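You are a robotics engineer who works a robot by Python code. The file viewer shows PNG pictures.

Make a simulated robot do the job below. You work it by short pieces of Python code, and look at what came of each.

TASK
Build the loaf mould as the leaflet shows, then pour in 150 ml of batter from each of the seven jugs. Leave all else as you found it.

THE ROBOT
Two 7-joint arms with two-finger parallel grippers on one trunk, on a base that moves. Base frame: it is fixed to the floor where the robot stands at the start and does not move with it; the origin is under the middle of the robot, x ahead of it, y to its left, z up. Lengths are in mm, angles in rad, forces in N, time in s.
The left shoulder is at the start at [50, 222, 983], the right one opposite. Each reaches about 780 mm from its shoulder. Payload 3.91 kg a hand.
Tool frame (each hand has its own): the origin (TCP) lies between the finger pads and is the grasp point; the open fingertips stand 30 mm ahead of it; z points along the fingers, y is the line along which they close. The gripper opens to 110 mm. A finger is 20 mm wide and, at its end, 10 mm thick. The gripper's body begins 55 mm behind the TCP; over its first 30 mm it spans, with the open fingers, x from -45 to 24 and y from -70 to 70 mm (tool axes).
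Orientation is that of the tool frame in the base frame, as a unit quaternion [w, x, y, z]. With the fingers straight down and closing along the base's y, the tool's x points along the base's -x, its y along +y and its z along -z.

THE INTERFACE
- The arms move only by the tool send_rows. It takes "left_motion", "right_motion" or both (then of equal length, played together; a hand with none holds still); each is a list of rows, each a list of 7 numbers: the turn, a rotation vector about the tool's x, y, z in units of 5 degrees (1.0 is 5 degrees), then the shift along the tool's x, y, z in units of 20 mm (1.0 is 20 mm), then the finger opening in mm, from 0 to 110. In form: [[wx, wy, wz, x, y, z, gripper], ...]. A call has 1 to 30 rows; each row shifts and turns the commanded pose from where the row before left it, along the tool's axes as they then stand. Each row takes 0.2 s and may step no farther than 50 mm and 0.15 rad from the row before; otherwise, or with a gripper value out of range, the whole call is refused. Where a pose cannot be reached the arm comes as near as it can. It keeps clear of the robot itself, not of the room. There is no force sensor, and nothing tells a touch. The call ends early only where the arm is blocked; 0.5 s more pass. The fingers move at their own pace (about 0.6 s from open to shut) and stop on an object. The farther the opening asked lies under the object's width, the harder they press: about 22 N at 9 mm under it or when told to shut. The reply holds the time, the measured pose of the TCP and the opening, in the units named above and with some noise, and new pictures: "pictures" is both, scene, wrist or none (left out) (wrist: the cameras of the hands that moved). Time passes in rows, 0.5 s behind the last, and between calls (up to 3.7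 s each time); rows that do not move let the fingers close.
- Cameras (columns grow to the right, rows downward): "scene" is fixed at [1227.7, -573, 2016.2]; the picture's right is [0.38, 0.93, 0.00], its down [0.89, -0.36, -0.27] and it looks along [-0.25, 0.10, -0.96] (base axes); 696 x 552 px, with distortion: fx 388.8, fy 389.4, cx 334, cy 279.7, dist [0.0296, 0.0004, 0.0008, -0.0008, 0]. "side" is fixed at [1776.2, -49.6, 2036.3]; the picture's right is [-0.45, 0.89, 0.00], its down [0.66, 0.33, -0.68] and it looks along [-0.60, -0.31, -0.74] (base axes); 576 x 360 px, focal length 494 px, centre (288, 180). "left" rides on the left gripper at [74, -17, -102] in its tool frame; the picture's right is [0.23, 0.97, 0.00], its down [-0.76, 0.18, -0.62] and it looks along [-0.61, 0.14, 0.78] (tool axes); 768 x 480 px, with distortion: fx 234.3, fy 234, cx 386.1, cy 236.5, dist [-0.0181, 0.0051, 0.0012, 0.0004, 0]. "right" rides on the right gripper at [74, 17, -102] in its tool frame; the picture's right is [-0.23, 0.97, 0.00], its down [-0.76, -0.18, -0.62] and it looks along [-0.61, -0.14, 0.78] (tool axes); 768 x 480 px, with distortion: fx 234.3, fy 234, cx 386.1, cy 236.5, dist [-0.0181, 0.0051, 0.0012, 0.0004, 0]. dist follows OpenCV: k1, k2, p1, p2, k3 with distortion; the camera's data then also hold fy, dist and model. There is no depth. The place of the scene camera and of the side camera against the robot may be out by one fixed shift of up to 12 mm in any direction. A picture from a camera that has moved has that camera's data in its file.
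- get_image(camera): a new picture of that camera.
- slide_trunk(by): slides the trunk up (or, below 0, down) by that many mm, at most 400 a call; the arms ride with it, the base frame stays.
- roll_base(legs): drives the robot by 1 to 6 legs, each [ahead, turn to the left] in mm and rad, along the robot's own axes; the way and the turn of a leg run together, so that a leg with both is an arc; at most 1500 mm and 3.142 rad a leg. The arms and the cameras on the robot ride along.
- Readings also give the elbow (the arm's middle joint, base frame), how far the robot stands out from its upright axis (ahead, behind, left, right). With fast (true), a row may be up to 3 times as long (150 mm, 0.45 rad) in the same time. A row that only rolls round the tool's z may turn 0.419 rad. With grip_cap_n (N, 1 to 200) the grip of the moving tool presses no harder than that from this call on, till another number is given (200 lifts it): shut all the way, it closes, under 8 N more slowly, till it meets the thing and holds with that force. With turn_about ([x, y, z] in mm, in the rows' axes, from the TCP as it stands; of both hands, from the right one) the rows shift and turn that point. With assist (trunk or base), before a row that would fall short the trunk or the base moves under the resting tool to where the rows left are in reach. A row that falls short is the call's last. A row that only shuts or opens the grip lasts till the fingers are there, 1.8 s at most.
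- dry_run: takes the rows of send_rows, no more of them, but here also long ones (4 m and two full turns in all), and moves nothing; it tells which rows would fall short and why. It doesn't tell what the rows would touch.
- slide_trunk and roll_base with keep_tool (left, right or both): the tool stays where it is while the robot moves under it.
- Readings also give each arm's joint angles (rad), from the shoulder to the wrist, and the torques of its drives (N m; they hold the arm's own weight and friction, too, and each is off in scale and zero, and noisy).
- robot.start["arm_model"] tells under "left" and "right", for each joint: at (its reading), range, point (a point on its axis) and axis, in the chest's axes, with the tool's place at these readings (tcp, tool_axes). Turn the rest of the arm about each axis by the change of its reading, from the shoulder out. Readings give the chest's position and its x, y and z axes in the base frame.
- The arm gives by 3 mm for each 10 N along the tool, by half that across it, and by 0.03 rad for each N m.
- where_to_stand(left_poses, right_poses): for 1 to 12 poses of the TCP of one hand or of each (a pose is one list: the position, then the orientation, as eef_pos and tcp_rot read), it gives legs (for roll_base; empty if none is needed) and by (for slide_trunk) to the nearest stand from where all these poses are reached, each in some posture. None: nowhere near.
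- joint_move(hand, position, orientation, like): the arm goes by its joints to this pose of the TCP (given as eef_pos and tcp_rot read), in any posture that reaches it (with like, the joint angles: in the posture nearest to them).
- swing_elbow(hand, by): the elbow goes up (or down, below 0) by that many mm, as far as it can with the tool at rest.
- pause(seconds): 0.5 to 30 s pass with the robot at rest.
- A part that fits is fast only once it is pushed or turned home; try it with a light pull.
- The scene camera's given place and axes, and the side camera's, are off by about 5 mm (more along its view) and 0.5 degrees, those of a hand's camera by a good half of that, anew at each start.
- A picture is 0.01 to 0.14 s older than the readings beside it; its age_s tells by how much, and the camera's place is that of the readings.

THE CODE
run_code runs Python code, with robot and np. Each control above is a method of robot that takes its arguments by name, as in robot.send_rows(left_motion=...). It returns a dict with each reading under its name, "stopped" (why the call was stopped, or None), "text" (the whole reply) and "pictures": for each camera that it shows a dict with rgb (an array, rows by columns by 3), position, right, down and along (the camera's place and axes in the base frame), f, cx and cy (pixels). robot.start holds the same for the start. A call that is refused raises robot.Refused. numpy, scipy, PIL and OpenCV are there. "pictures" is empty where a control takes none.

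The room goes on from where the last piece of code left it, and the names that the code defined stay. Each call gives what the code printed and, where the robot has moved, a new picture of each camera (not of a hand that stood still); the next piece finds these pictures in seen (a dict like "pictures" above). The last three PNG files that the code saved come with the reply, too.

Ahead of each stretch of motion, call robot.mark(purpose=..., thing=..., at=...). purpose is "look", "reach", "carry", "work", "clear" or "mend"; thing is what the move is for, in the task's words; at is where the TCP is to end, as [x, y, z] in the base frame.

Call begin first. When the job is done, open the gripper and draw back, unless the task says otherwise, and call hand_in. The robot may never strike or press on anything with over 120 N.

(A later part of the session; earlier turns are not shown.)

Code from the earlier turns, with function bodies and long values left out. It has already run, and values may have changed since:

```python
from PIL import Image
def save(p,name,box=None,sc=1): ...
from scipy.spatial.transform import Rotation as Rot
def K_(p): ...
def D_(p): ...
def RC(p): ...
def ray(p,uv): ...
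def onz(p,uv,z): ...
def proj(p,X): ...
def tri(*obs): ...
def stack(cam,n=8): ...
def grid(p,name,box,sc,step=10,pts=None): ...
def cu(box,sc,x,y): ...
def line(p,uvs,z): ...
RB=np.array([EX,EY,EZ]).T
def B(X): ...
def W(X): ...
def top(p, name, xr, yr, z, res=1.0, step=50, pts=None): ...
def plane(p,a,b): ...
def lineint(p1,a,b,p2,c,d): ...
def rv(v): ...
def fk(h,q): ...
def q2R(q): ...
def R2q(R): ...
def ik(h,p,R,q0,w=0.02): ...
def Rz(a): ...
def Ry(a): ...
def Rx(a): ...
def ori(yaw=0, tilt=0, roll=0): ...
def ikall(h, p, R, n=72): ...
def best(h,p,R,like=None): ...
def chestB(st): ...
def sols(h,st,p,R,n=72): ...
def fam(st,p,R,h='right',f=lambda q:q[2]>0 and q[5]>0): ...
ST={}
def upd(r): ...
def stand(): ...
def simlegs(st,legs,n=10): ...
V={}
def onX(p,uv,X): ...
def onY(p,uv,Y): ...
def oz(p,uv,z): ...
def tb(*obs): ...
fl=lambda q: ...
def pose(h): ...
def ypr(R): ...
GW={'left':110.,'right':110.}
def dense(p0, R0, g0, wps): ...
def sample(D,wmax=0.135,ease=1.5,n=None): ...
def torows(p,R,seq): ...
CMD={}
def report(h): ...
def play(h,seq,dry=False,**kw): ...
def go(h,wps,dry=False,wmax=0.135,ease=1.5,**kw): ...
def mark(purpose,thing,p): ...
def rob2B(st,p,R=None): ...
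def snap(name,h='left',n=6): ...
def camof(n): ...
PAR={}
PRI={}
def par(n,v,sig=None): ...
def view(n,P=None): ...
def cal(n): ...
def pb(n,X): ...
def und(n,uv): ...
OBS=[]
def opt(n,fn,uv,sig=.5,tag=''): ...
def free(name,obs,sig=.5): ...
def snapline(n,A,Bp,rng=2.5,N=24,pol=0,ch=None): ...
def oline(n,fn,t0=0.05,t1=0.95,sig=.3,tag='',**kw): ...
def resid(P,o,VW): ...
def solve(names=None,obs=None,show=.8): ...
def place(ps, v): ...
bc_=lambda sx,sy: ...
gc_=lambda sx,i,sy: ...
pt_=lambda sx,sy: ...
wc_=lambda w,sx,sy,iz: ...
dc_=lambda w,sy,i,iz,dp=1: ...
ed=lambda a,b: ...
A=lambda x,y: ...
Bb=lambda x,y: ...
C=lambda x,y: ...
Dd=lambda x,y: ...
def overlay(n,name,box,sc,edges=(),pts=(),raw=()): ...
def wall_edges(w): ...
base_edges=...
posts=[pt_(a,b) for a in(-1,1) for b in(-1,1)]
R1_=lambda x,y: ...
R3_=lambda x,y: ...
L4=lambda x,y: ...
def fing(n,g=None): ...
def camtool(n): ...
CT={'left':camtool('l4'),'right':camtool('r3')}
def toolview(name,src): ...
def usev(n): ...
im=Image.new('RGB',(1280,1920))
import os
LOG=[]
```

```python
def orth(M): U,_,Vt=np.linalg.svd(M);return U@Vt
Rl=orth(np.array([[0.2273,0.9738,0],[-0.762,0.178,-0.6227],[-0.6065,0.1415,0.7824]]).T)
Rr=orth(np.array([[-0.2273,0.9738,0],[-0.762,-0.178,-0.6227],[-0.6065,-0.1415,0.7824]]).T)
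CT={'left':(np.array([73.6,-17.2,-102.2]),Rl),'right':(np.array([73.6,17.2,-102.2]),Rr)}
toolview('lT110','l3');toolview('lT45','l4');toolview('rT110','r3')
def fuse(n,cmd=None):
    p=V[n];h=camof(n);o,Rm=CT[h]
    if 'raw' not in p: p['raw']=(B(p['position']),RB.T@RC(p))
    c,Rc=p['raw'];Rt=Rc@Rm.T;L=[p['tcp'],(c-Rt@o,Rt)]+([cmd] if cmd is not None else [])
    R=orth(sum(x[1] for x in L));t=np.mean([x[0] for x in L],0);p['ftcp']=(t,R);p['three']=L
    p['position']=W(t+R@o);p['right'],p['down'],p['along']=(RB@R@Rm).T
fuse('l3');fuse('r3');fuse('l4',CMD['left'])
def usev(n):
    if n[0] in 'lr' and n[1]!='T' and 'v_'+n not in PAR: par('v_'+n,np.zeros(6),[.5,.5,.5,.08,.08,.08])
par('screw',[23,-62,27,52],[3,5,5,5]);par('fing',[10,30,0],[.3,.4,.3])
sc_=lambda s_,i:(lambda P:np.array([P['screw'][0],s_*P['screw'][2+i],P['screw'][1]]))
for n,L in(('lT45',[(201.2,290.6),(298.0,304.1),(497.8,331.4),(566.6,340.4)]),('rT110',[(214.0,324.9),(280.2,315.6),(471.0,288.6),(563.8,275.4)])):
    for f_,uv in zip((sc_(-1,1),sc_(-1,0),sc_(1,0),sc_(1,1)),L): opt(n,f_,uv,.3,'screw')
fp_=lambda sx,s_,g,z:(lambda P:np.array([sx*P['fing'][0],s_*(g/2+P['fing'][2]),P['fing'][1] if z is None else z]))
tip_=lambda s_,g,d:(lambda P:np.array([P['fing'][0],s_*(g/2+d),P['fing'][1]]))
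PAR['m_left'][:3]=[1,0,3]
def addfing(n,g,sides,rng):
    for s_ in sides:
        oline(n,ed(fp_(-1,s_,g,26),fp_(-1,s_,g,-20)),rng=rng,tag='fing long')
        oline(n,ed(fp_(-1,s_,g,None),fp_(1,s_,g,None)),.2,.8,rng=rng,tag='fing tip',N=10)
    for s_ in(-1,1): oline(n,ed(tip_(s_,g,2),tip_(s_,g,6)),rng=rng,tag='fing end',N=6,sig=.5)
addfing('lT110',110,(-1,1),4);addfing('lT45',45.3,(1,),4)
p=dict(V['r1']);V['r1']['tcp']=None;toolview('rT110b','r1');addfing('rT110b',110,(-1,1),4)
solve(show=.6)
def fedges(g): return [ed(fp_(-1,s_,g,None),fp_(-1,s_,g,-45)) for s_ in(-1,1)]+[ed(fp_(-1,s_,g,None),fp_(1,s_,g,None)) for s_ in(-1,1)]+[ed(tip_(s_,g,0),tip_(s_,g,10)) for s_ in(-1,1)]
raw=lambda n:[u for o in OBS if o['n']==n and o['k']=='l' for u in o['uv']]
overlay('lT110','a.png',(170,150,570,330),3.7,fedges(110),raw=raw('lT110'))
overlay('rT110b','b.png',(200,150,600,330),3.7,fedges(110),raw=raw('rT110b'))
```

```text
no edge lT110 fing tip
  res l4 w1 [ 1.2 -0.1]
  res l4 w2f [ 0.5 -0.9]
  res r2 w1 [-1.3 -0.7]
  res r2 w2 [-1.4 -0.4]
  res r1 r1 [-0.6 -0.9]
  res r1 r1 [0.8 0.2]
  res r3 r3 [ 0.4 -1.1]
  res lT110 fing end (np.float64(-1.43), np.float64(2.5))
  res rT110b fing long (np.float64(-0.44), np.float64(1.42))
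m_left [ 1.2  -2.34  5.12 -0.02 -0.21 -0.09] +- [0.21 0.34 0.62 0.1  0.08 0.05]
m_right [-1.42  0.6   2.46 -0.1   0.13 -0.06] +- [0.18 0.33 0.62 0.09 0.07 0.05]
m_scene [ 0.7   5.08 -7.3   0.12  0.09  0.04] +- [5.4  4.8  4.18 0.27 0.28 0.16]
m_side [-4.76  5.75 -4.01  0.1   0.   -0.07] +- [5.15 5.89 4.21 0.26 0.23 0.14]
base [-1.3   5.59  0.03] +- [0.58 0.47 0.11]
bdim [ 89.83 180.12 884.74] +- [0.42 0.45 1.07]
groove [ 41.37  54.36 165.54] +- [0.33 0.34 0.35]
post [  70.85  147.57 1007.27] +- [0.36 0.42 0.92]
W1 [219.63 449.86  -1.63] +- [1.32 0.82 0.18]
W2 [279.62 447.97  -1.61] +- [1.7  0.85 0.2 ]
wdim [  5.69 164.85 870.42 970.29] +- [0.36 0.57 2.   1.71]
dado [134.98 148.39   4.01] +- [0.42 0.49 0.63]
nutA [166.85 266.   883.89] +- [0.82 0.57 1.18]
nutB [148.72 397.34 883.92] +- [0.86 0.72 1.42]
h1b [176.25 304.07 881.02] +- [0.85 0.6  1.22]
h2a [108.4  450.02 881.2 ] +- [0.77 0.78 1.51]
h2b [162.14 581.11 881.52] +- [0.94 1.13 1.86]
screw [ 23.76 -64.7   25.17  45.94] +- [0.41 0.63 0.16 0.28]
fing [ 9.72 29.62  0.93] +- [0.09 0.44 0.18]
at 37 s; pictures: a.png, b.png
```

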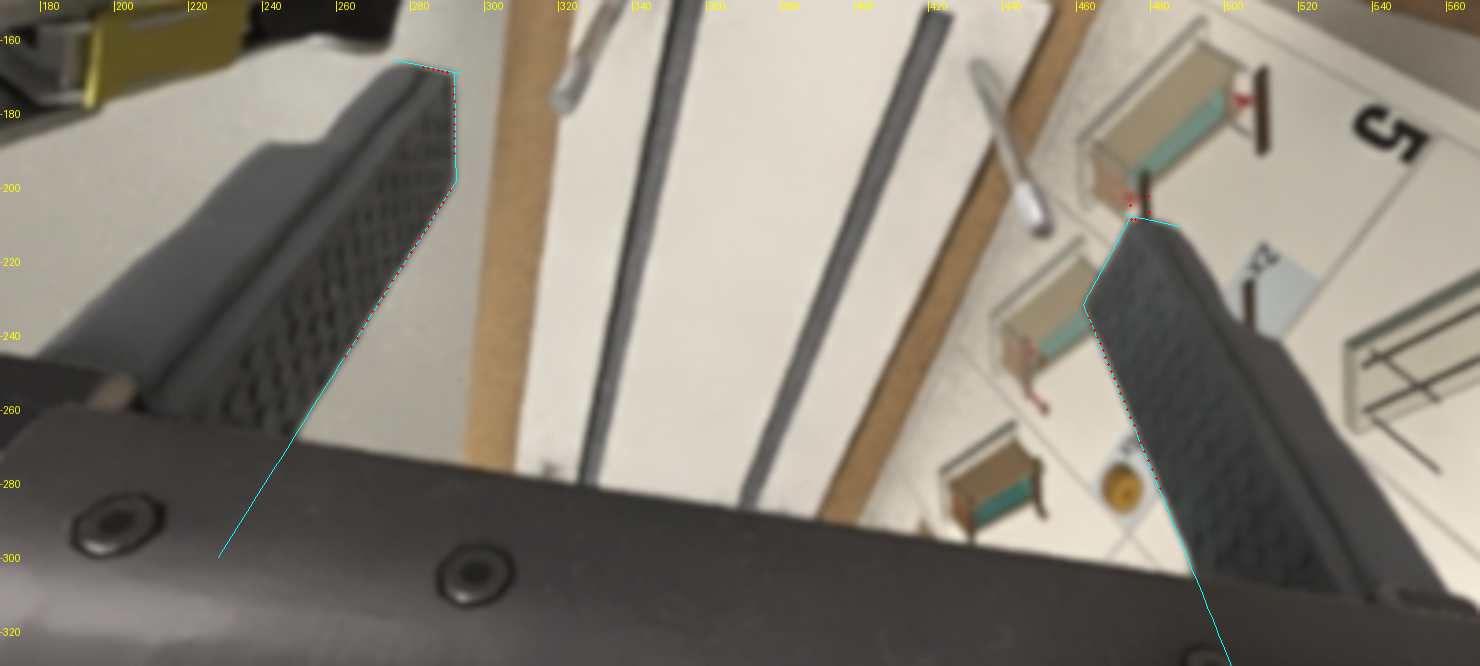

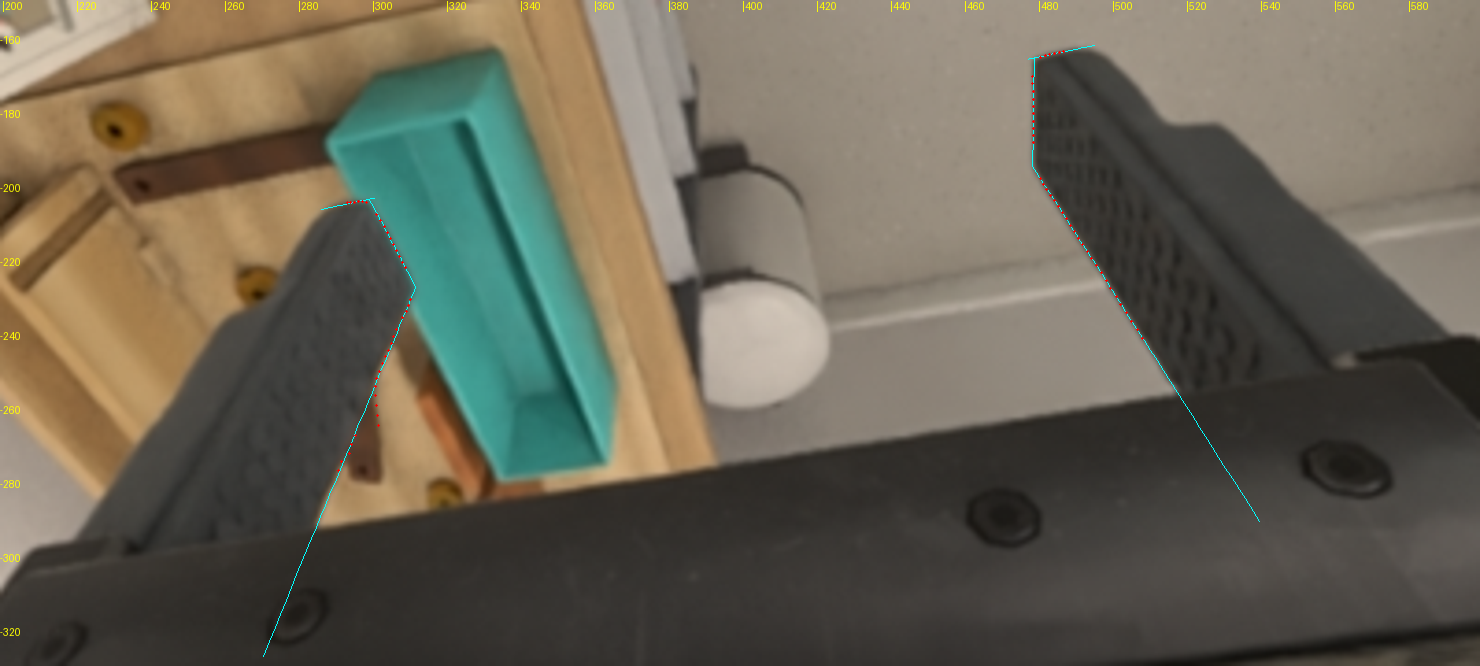

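```python
OBS[:]=[o for o in OBS if not((o['n']=='lT110' and o['tag']=='fing end' and o['uv'][0,0]>400) or (o['n']=='rT110b' and o['tag']=='fing long' and o['uv'][0,0]<400))]
TL=[]
def snap(name,h='left',n=6,free=True):
    p=stack(h,n);p['tcp']=pose(h);p['grip']=ST[h+'_gripper_width'];V[name]=p;fuse(name,CMD.get(h) if free else None);usev(name)
    L=p['three']
    if h in CMD:
        m=(L[0][0]+L[1][0])/2;Rm=orth(L[0][1]+L[1][1])
        print(name,'read-cmd',(L[0][0]-CMD[h][0]).round(2),'cam-cmd',(L[1][0]-CMD[h][0]).round(2),'rot',np.degrees(Rot.from_matrix(Rm@CMD[h][1].T).as_rotvec()).round(2))
        if free: TL.append((h,CMD[h],L[0],L[1]))
    return p
w=PAR['W1'];R=ori(-90+w[2])
wp=[([w[0]-25,w[1],1060],R,38),([w[0],w[1],1015],R,38,25)]
go('left',wp,dry=True)
mark('reach','side wall of the loaf mould',[w[0],w[1],960])
r=go('left',wp);p=snap('l5')
overlay('l5','a.png',(280,0,620,320),4,wall_edges('W1')+wall_edges('W2'))
```

```text
7 rows every row is in reach
left pos [ 217.9  452.2 1013.2] ypr [-91.8    0.11  -0.02] grip 38.2 q [1.59, 1.0, -1.6, 0.86, 1.58, -1.58, -1.47] trq [16.92, 0.16, 5.12, 1.29, -0.12, 0.08, -0.01]
   err [-1.75  2.3  -1.8 ] roterr [ 0.11  0.02 -0.16] chest [-410.8   82.2 1199. ]
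l5 read-cmd [-1.75  2.3  -1.8 ] cam-cmd [ 0.35 -1.1  -0.  ] rot [ 0.06  0.02 -0.16]
at 39 s; pictures: scene, left, side, a.png
```

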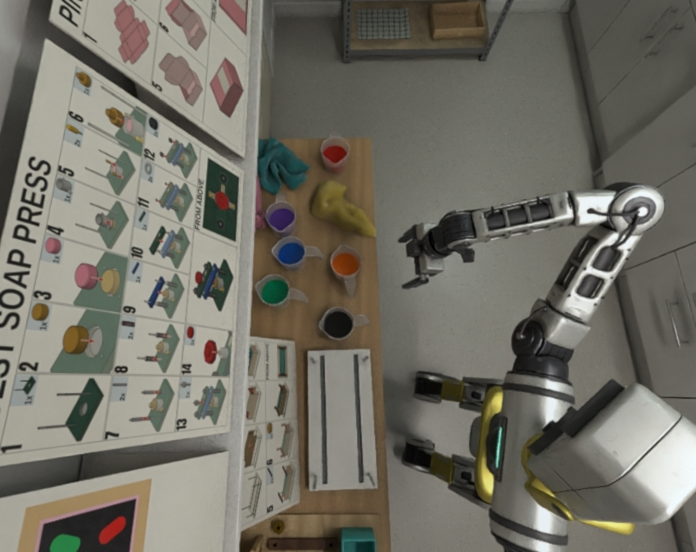

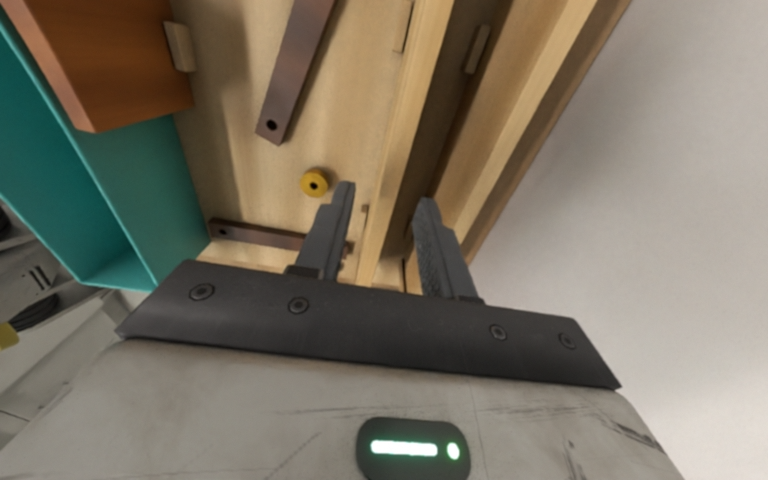

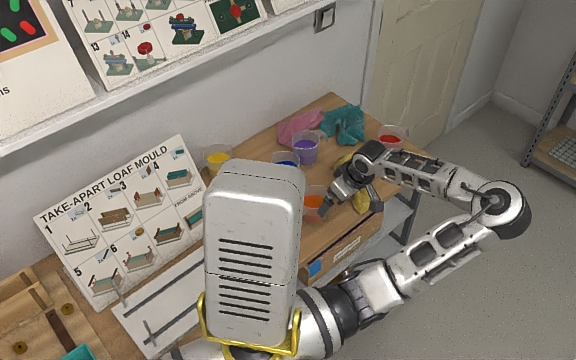

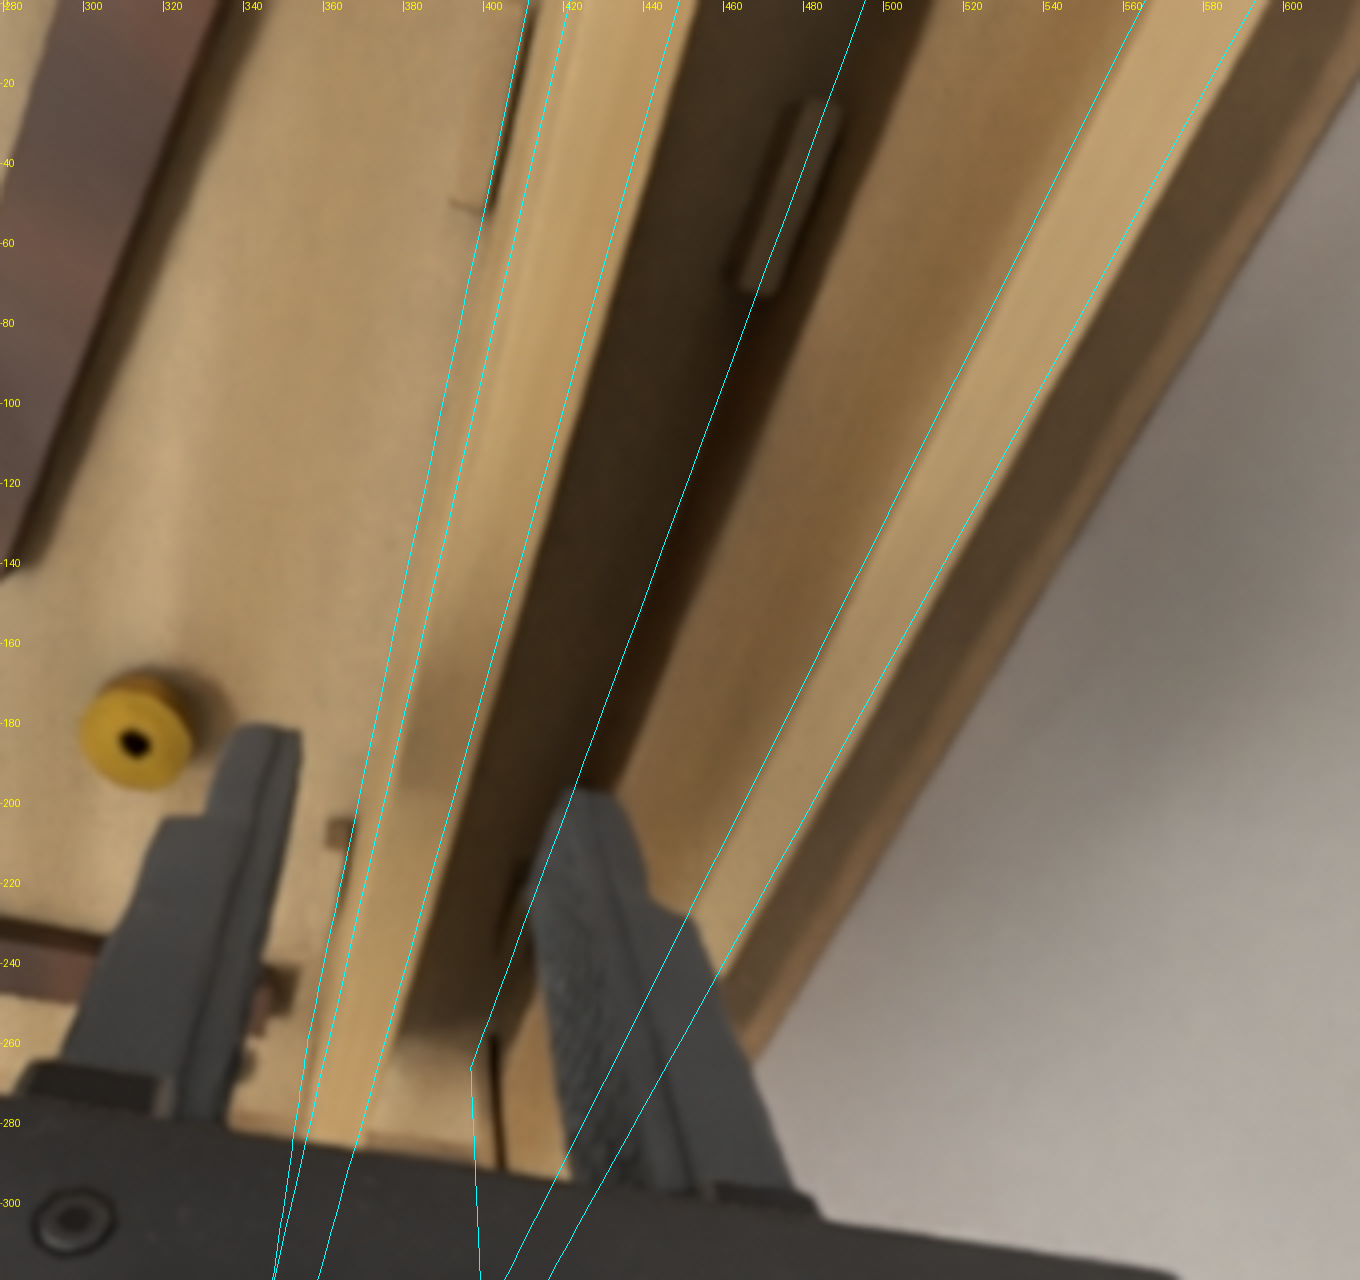

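```python
print(B(seen['left']['position']),V['l5']['raw'][0])
upd(robot.pause(seconds=0.5));report('left');print(B(robot.get_image(camera='left')['pictures']['left']['position']))
def fkB(h):
    p,R,_=fk(h,np.array(ST[h+'_joint angles']));Rc=orth(np.array(ST['chest axes']).T)
    return B(Rc@p+ST['chest position']),RB.T@Rc@R
print('fk',fkB('left')[0],ypr(fkB('left')[1]))
def blob(n,uv,r=4,dark=True):
    img=V[n]['rgb'].astype(float).sum(2);uv=np.array(uv,float)
    for it in range(4):
        x0,y0=np.round(uv).astype(int);ys,xs=np.mgrid[max(0,y0-r-1):y0+r+2,max(0,x0-r-1):x0+r+2];m=np.hypot(xs-uv[0],ys-uv[1])<=r;a=img[ys,xs]*(1 if dark else -1)
        th=(np.percentile(a[m],85)+a[m].min())/2;w=np.clip(th-a,0,None)*m;uv=np.array([(w*xs).sum(),(w*ys).sum()])/w.sum()
    return uv
print(blob('l5',(313,185),6),blob('l5',(271,124),8),blob('l5',(222,231),5))
free('nutB',[('l5',blob('l5',(313,185),6))],.4);free('h2a',[('l5',blob('l5',(271,124),8))],.6)
free('h1a',[('l5',blob('l5',(222,231),5)),('l3',blob('l3',(460,33),7))],.6)
oline('l5',ed(wc_('W1',1,-1,1),wc_('W1',1,1,1)),.35,.72,rng=5,tag='w1 top',pol=0)
oline('l5',ed(wc_('W2',1,-1,1),wc_('W2',1,1,1)),.4,.72,rng=5,tag='w2 top')
oline('l5',ed(wc_('W2',-1,-1,1),wc_('W2',-1,1,1)),.45,.72,rng=4,tag='w2 topf')
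oline('l4',ed(wc_('W1',1,-1,1),wc_('W1',1,1,1)),.45,.85,rng=2,tag='w1 top')
oline('l4',ed(wc_('W2',1,-1,1),wc_('W2',1,1,1)),.15,.95,rng=2,tag='w2 top')
oline('l4',ed(wc_('W2',-1,-1,1),wc_('W2',-1,1,1)),.15,.85,rng=2,tag='w2 topf')
PRI['v_l5']=(np.zeros(6),np.array([2,2,2,.1,.1,.1]))
solve(show=.7)
def tcpof(n):
    o,R=view(n);h=camof(n);m=PAR['m_'+h];Rt=R@rv(np.radians(m[3:])).T@CT[h][1].T;return o-Rt@(CT[h][0]+CT[h][1]@m[:3]),Rt
print('picture-cmd',tcpof('l5')[0]-CMD['left'][0])
overlay('l5','a.png',(280,0,620,320),4,wall_edges('W1')+wall_edges('W2'),raw=raw('l5'))
```

```text
[ 205.15  522.87 1117.2 ] [ 205.15  522.87 1117.2 ]
left pos [ 217.8  452.2 1013.7] ypr [-91.8    0.22  -0.04] grip 38.2 q [1.59, 1.0, -1.6, 0.87, 1.58, -1.57, -1.47] trq [16.82, -0.16, 4.93, 0.89, 0.01, -0.01, -0.09]
   err [-1.79  2.39 -1.3 ] roterr [ 0.23  0.04 -0.16] chest [-410.7   82.1 1199. ]
[ 204.11  523.65 1117.9 ]
fk [ 218.11  450.58 1013.77] [-91.83   0.14   0.04]
[313.32 185.51] [271.24 124.63] [222.19 231.45]
  res l4 w1 [2.2 0.2]
  res l4 w2f [ 0.7 -0.9]
  res r2 w1 [-1.7 -0.4]
  res r2 w2 [-1.8  0. ]
  res r3 r3 [ 0.4 -1.1]
m_left [ 0.97 -2.41  5.92  0.07 -0.14 -0.11] +- [0.21 0.33 0.61 0.1  0.08 0.05]
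m_right [-1.25  0.52  3.26 -0.04  0.1  -0.08] +- [0.18 0.31 0.61 0.09 0.07 0.05]
m_scene [ 0.19  5.19 -6.6   0.12  0.1   0.05] +- [5.39 4.79 4.17 0.27 0.28 0.16]
m_side [-5.17  6.18 -3.4   0.11  0.01 -0.1 ] +- [5.16 5.9  4.2  0.26 0.23 0.14]
base [-0.95  5.53  0.05] +- [0.57 0.48 0.11]
bdim [ 89.89 180.08 883.74] +- [0.42 0.45 1.04]
groove [ 41.41  54.4  165.48] +- [0.33 0.34 0.35]
post [  70.86  147.55 1006.48] +- [0.36 0.42 0.9 ]
W1 [220.68 450.25  -1.66] +- [0.83 0.69 0.12]
W2 [280.74 448.41  -1.61] +- [1.1  0.73 0.13]
wdim [  6.07 165.21 868.77 969.18] +- [0.09 0.49 1.6  1.17]
dado [135.17 148.61   3.95] +- [0.4  0.44 0.32]
nutA [167.64 266.1  882.27] +- [0.8  0.59 1.12]
nutB [149.68 397.56 881.88] +- [0.73 0.69 1.23]
h1b [177.06 304.27 879.37] +- [0.83 0.62 1.16]
h2a [109.45 450.57 878.5 ] +- [0.72 0.72 1.32]
h2b [162.91 581.99 879.29] +- [0.92 1.11 1.79]
screw [ 23.23 -63.88  25.24  46.06] +- [0.42 0.61 0.16 0.28]
fing [ 9.63 29.85  0.74] +- [0.1  0.39 0.18]
h1a [ 36.01 308.34 878.13] +- [0.72 0.7  1.56]
picture-cmd [-1.14  0.8   0.18]
at 39 s; pictures: scene, side, a.png
```

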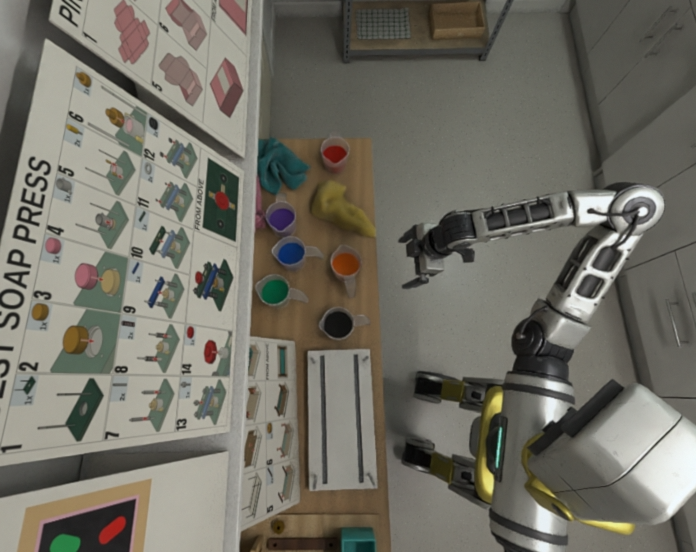

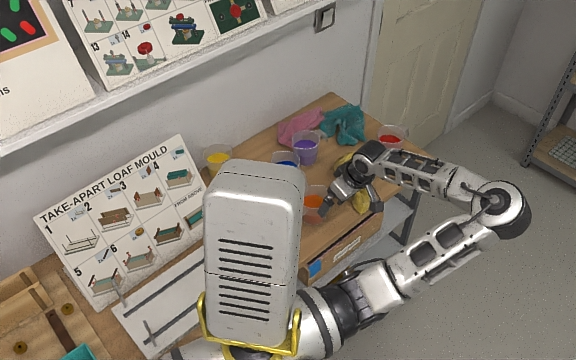

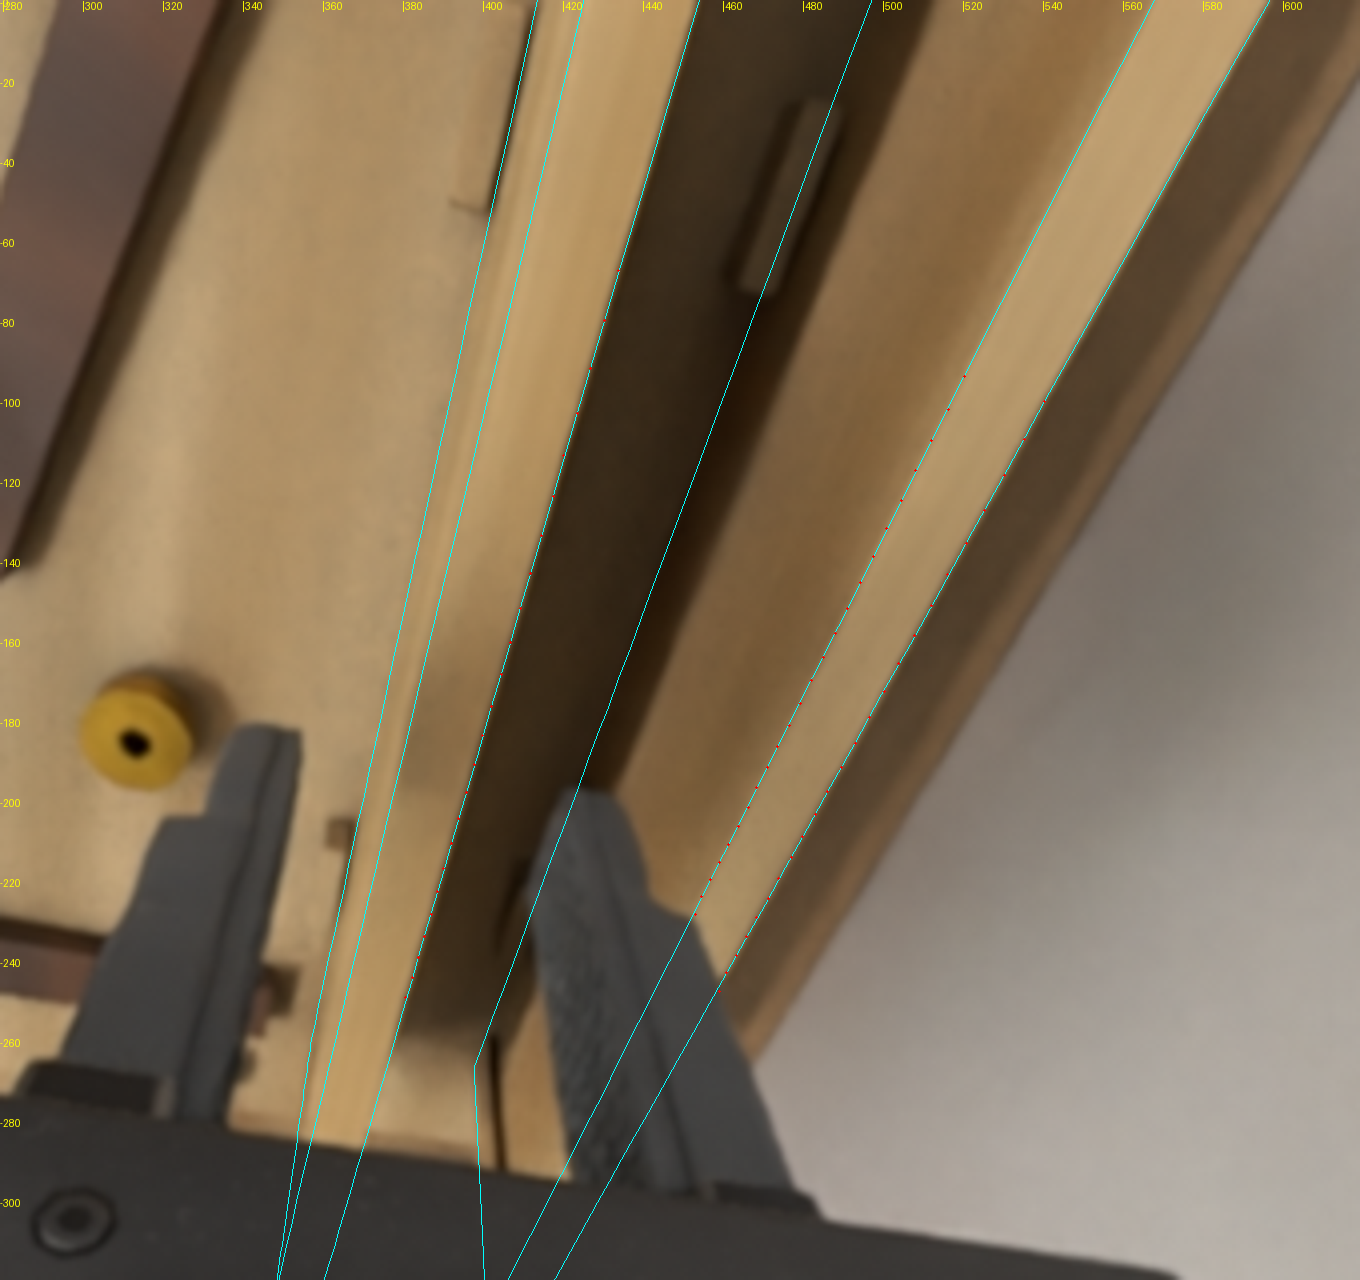

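```python
OFF=np.array([-1.1,0.7,0.])
w=PAR['W1'];R=ori(-90+w[2]+0.12);tgt=np.array([w[0],w[1],959.])-OFF
def grip(h,g,n=1,**kw):
    p,R=CMD.get(h) or pose(h);return play(h,[(p,R,g)]*n,**kw)
def seqgo(h,wps,start=None,**kw):
    p,R,g=start or ((CMD.get(h) or pose(h))+(GW[h],));return sample(dense(p,R,g,wps),**kw)
sq=seqgo('left',[(tgt,R,34,20)]);sq+=[(tgt,R,0)]
r=play('left',sq);p=snap('l6')
overlay('l6','a.png',(200,0,620,320),3.5,wall_edges('W1')+wall_edges('W2'),[PAR['nutB'],PAR['h2a'],PAR['h1a']])
```

```text
left pos [221.1 449.5 958.4] ypr [-91.8    0.2   -0.16] grip 11.7 q [1.46, 0.97, -1.58, 0.82, 1.59, -1.46, -1.49] trq [16.98, 0.49, 5.15, 0.51, 0.03, 0.05, -0.04]
   err [-0.68 -0.03 -0.6 ] roterr [ 0.21  0.15 -0.26] chest [-410.7   82.1 1199. ]
l6 read-cmd [-0.68 -0.03 -0.6 ] cam-cmd [-0.    1.08  0.4 ] rot [ 0.13  0.14 -0.19]
at 41 s; pictures: scene, left, side, a.png
```

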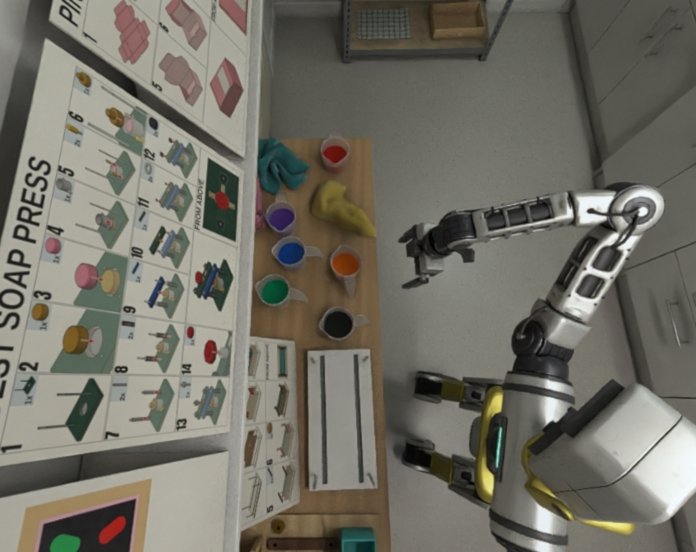

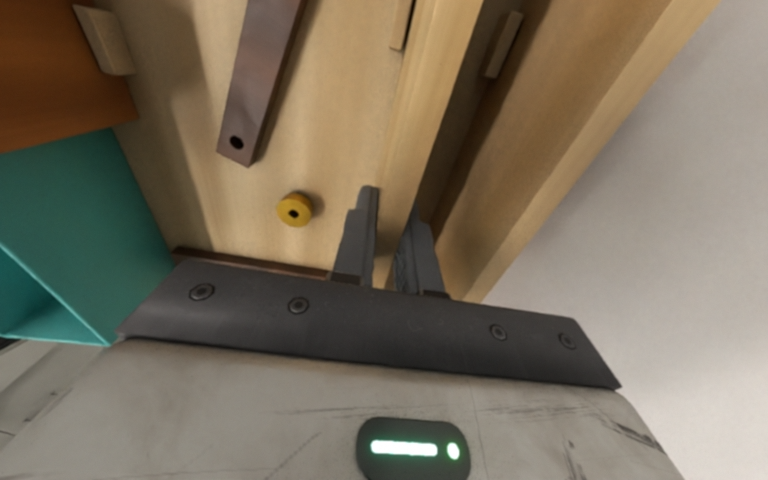

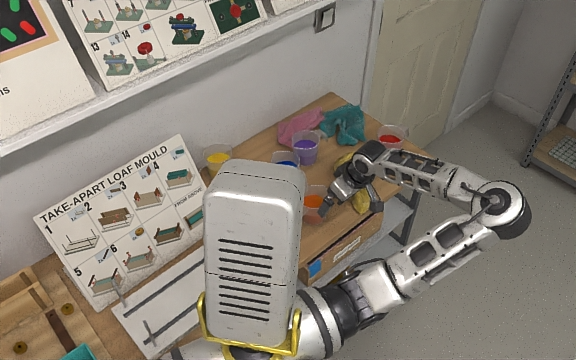

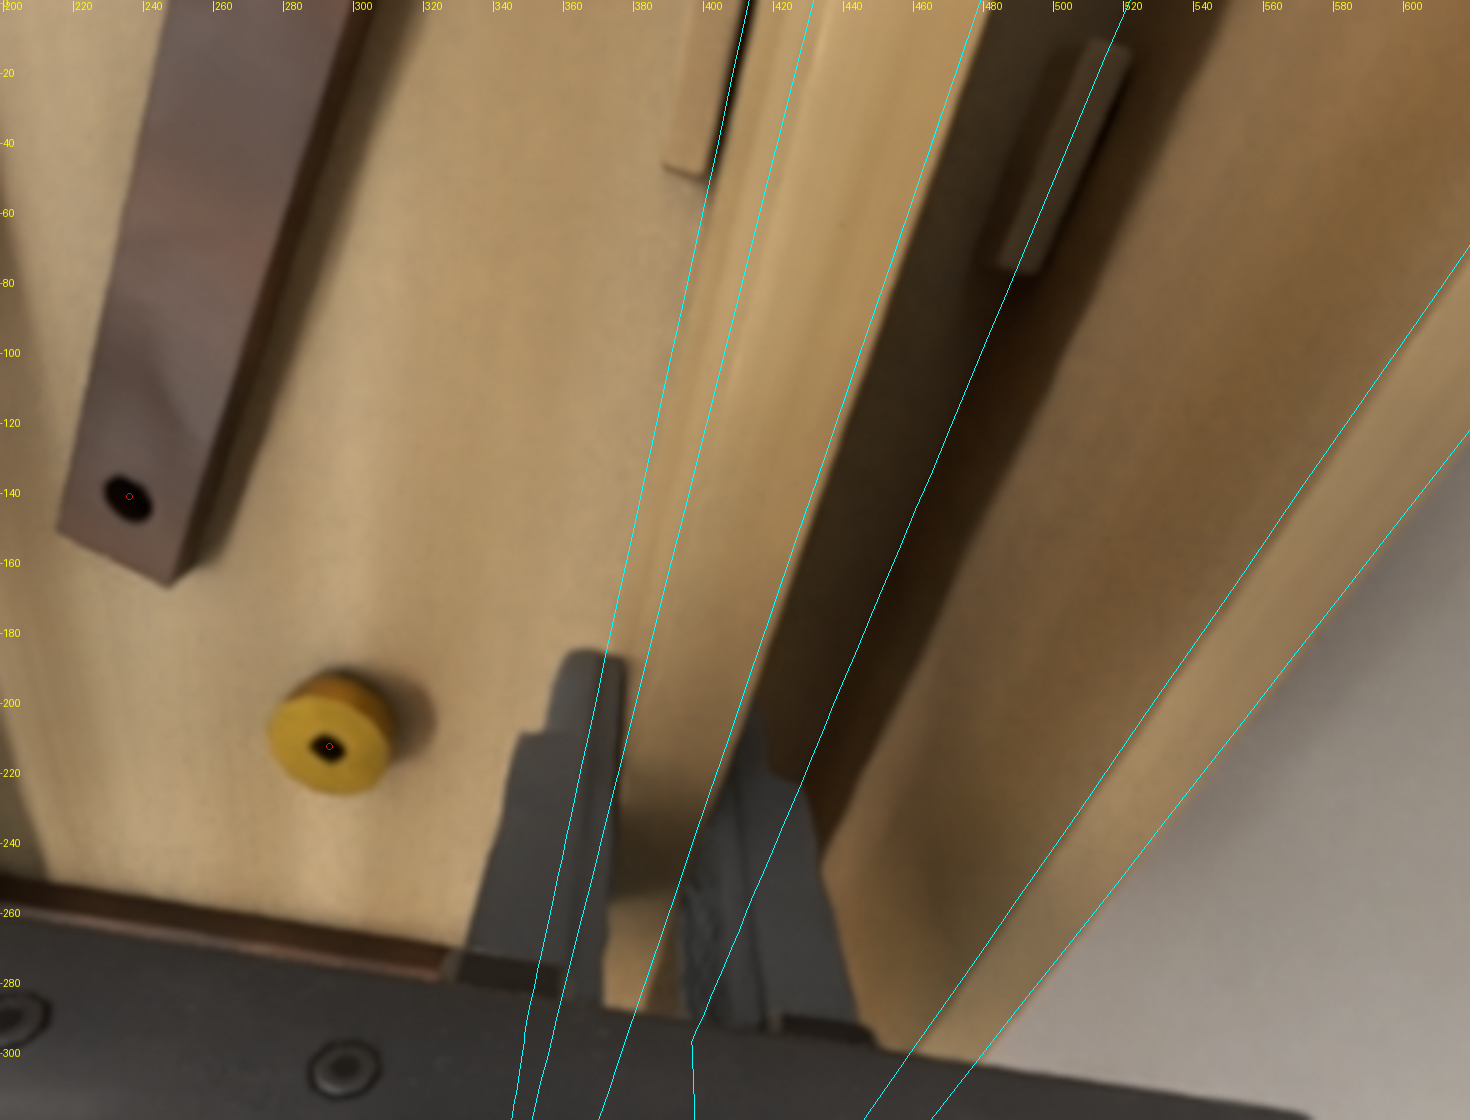

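```python
free('nutB',[('l6',blob('l6',(293,213),7))],.4);free('h2a',[('l6',blob('l6',(236,142),11))],.6)
oline('l6',ed(wc_('W2',1,-1,1),wc_('W2',1,1,1)),.42,.7,rng=3,tag='w2 top')
oline('l5',ed(wc_('W1',-1,-1,1),wc_('W1',-1,1,1)),.5,.72,rng=2,tag='w1 topf')
for n in('l0','l1','r0','r1','r2'):
    if 'v_'+n in PRI: PRI['v_'+n]=(np.zeros(6),np.array([.9,.9,.9,.1,.1,.1]))
import io,contextlib
def qsolve(keys,**kw):
    s_=io.StringIO()
    with contextlib.redirect_stdout(s_): solve(**kw)
    for l in s_.getvalue().splitlines():
        if l.startswith('  res') or l.split()[0] in keys: print(l)
qsolve(['m_left','base','bdim','W1','W2','wdim'],show=1.)
t,Rt=tcpof('l6');print('tcp',t,ypr(Rt),'off',t-CMD['left'][0])
w=PAR['W1'];HOLD=Rt.T@(np.array([w[0],w[1],PAR['wdim'][2]])-t);print('wall bottom centre in tool',HOLD)
b=PAR['base'];gx=PAR['groove'][:2].mean();G=place(b,[gx,0,PAR['bdim'][2]]);R=ori(-90+b[2]+.15)
OFF=np.array([-.7,.5,0]);hov=G+[0,0,6]-R@np.array([HOLD[0],0,HOLD[2]])-OFF;print(G,hov)
p0=CMD['left'][0]
wp=[(p0+[0,0,25],None,None,15,5),(p0+[0,0,118],None,None,30,25),([35,410,1077],R,None,36,70),([35,hov[1],1062],R,None,36,60),(hov+[0,0,25],R,None,25,15),(hov,R,None,12)]
go('left',wp,dry=True)
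mark('carry','side wall of the loaf mould',hov-[0,0,12])
r=go('left',wp);p=snap('l7');V['r7']=stack('right',6);V['SC7']=stack('scene',8)
overlay('l7','a.png',(150,0,570,320),3.5,base_edges,posts)
save(V['r7'],'b.png',(490,80,768,260),5)
```

```text
res l4 w1 [2.4 0.3]
  res r2 w1 [-1.8 -0.4]
  res r2 w2 [-1.7  0. ]
m_left [ 0.94 -2.42  5.92  0.07 -0.13 -0.11] +- [0.2  0.33 0.6  0.1  0.07 0.05]
base [-0.76  5.51  0.04] +- [0.55 0.48 0.11]
bdim [ 89.87 180.08 883.97] +- [0.42 0.45 1.04]
W1 [220.37 449.93  -1.74] +- [0.6  0.59 0.12]
W2 [280.34 448.09  -1.62] +- [0.85 0.61 0.12]
wdim [  6.09 165.   869.73 969.98] +- [0.08 0.42 1.45 1.02]
tcp [221.45 450.03 958.76] [-91.67   0.1   -0.1 ] off [-0.33  0.48 -0.24]
wall bottom centre in tool [-0.28 -0.92 89.02]
[ 47.13   5.54 883.97] [ 47.83   5.32 978.99]
26 rows every row is in reach
left pos [ 47.7   5.2 978.1] ypr [-89.93  -0.13  -0.09] grip 11.7 q [1.54, 0.35, -1.64, 1.54, 1.54, -1.49, -0.12] trq [19.81, -0.46, 8.01, 0.73, -0.03, 0.06, -0.05]
   err [-0.14 -0.07 -0.89] roterr [-0.13  0.09 -0.12] chest [-409.9   80.5 1203.6]
l7 read-cmd [-0.14 -0.07 -0.89] cam-cmd [0.34 0.16 0.96] rot [-0.13  0.08 -0.17]
at 47 s; pictures: scene, left, side, a.png, b.png
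```

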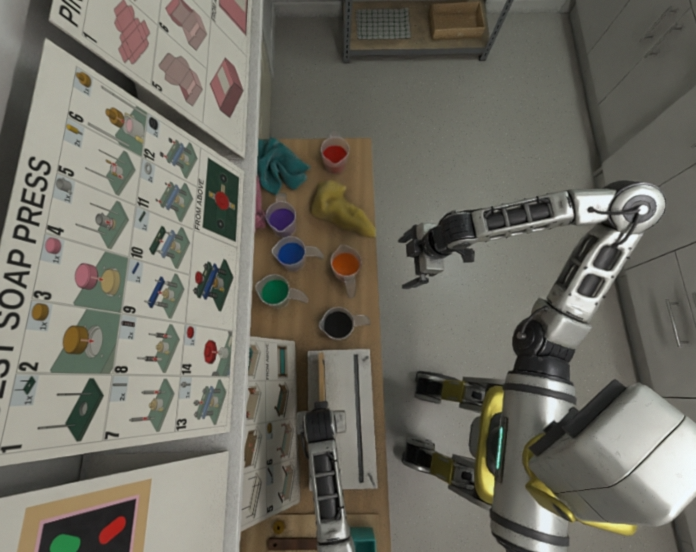

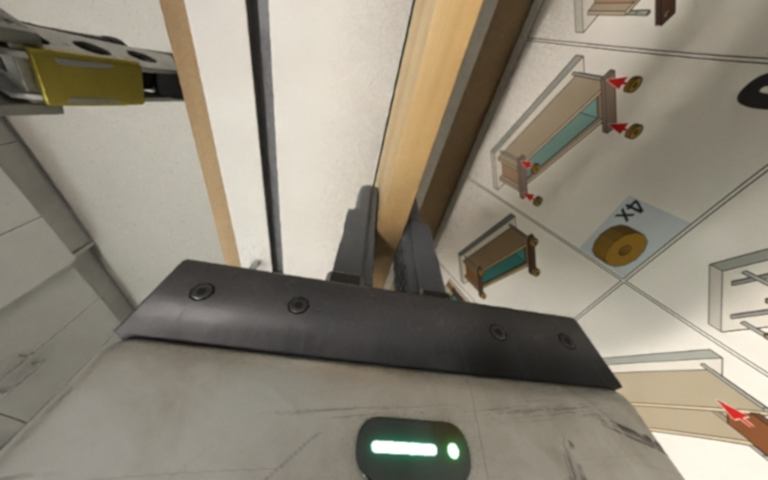

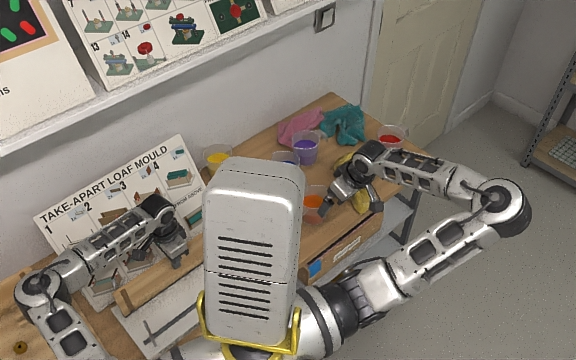

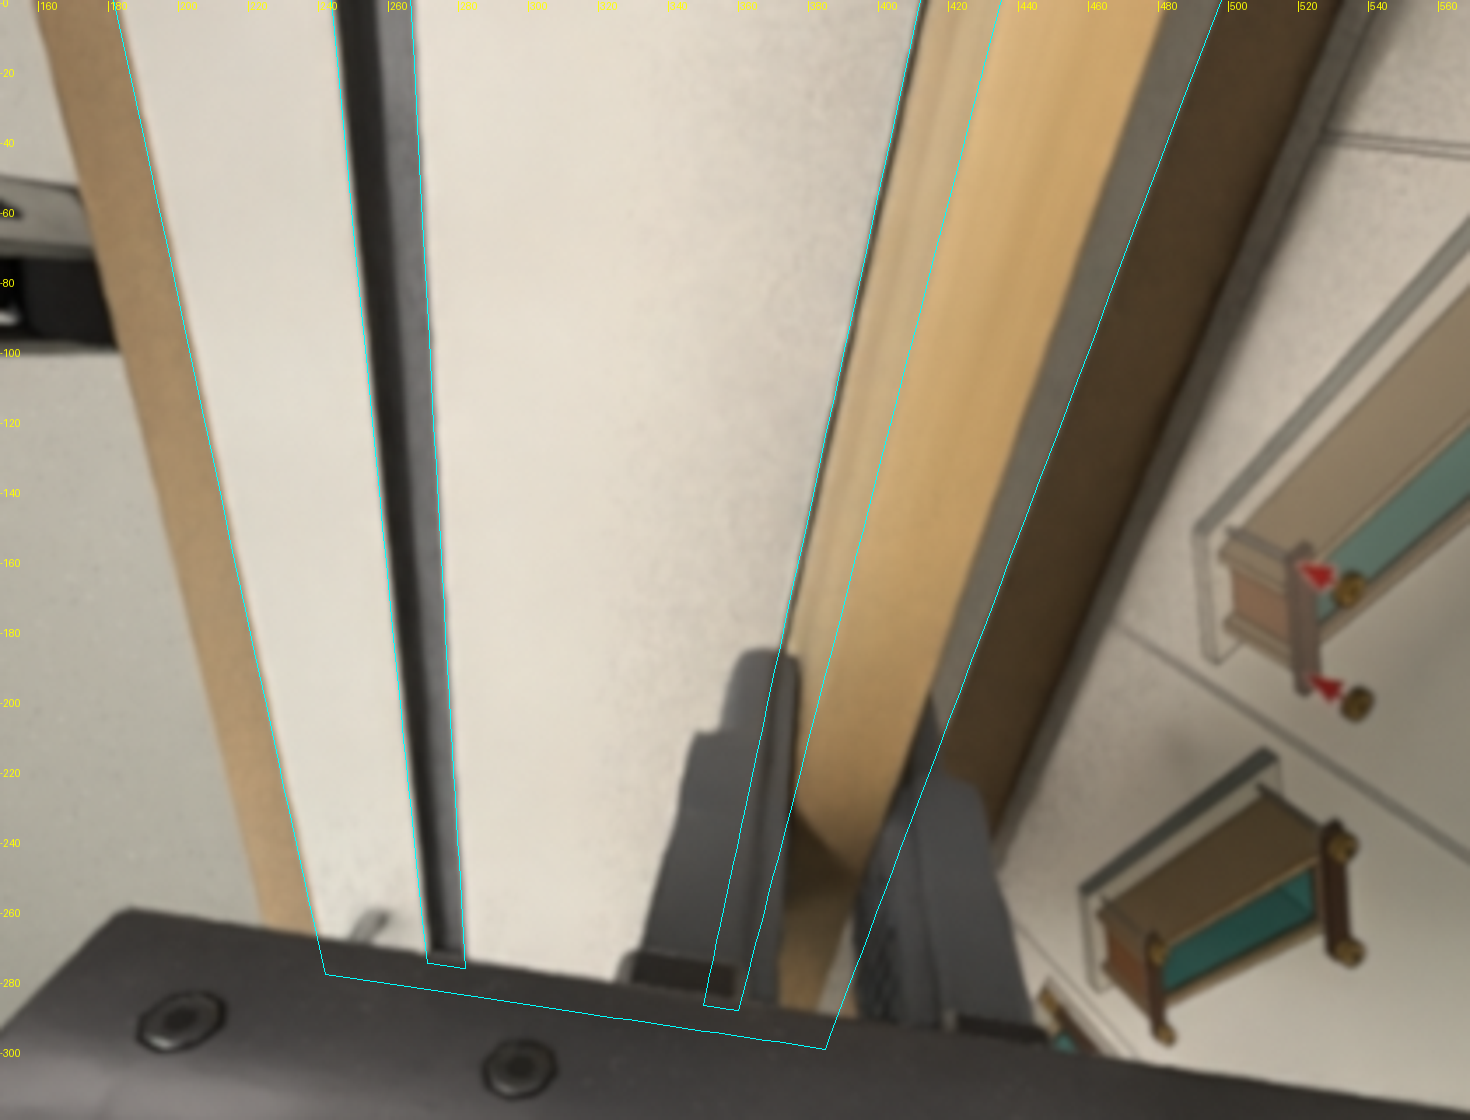

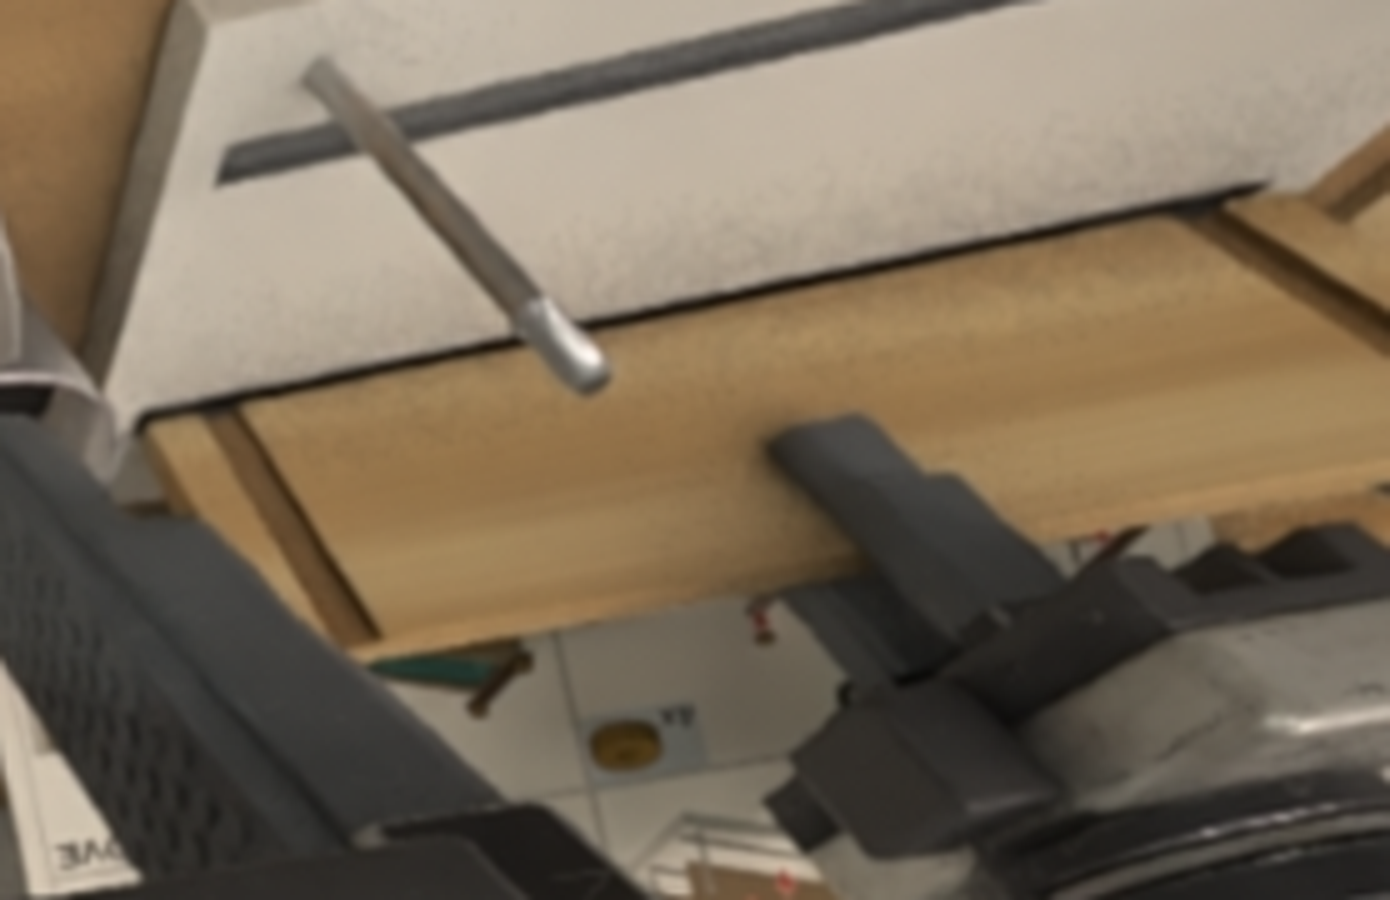

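```python
def pl6(ps,v): return ps[:3]+rv(np.radians(ps[3:]))@np.array(v,float)
def hw_(nm,sx,sy,iz): return lambda P:pl6(P[nm],[sx*P['wdim'][0],sy*P['wdim'][1],iz*(P['wdim'][3]-P['wdim'][2])])
def hd_(nm,sy,i,iz,dp=0): return lambda P:pl6(P[nm],[-P['wdim'][0]+dp*P['dado'][2],sy*P['dado'][i],iz*(P['wdim'][3]-P['wdim'][2])])
par('H7',[47.1,5.5,890,0,0,0],[3,3,3,.5,.5,.5])
V['r7']['tcp']=pose('right')
for k in('position','right','down','along'): V['r7'][k]=V['r3'][k]
def basefit(n,spec,rng=2.5):
    for kind,a,b,t0,t1 in spec:
        fn={'g':lambda:ed(gc_(a,b,-1),gc_(a,b,1)),'ge':lambda:ed(gc_(a,0,b),gc_(a,1,b)),'b':lambda:ed(bc_(a,-1),bc_(a,1)),'be':lambda:ed(bc_(-1,a),bc_(1,a))}[kind]()
        oline(n,fn,t0,t1,rng=rng,tag='%s%d%d'%(kind,a,b),N=8 if kind=='ge' else 24)
basefit('l7',[('g',-1,0,.05,.75),('g',-1,1,.05,.75),('b',-1,0,.1,.72),('ge',-1,-1,.25,.75)],rng=3.5)
basefit('l3',[('g',-1,0,.1,.97),('g',-1,1,.1,.97),('g',1,0,.1,.97),('g',1,1,.1,.97),('b',-1,0,.1,.7),('b',1,0,.1,.7),('be',1,0,.05,.95),('ge',-1,1,.25,.75),('ge',1,1,.25,.75)],rng=1.8)
basefit('r3',[('g',-1,0,.2,.7),('g',-1,1,.2,.7),('g',1,0,.45,.95),('g',1,1,.45,.95),('g',1,0,.03,.3),('g',1,1,.03,.3),('be',-1,0,.05,.6),('ge',-1,-1,.25,.75),('ge',1,-1,.25,.75),('ge',1,1,.25,.75)],rng=1.8)
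basefit('r7',[('g',-1,0,.2,.7),('g',-1,1,.2,.7),('be',-1,0,.05,.6),('ge',-1,-1,.25,.75)],rng=1.8)
basefit('r1',[('g',-1,0,.55,.9),('g',-1,1,.55,.9),('g',1,0,.45,.95),('g',1,1,.45,.95),('be',1,0,.1,.9)],rng=1.8)
def hwall_edges(nm): return [ed(hw_(nm,sx,-1,iz),hw_(nm,sx,1,iz)) for sx,iz in((-1,0),(-1,1),(1,1))]+[ed(hw_(nm,-1,sy,0),hw_(nm,-1,sy,1)) for sy in(-1,1)]+[ed(hw_(nm,1,-1,0),hw_(nm,1,-1,1))]+[ed(hd_(nm,sy,i,0),hd_(nm,sy,i,1)) for sy in(-1,1) for i in(0,1)]
qsolve(['m_left','m_right','base','bdim','groove','post'],show=1.)
overlay('r7','a.png',(500,100,768,230),5.5,hwall_edges('H7')+base_edges[:8])
overlay('l7','b.png',(340,0,520,300),4.5,hwall_edges('H7')[:3]+base_edges[2:3])
```

```text
res l4 w1 [2.4 0.3]
  res r2 w1 [-1.9 -0.3]
  res r2 w2 [-1.9  0.1]
m_left [ 0.96 -2.36  6.02  0.09 -0.14 -0.1 ] +- [0.17 0.32 0.58 0.09 0.07 0.05]
m_right [-1.22  0.59  3.36 -0.    0.09 -0.09] +- [0.15 0.3  0.58 0.08 0.06 0.04]
base [-0.66  5.35  0.05] +- [0.39 0.38 0.06]
bdim [ 90.2  180.17 882.87] +- [0.22 0.25 0.72]
groove [ 41.71  54.37 165.44] +- [0.13 0.14 0.23]
post [  70.99  147.6  1006.15] +- [0.34 0.37 0.79]
at 47 s; pictures: a.png, b.png
```

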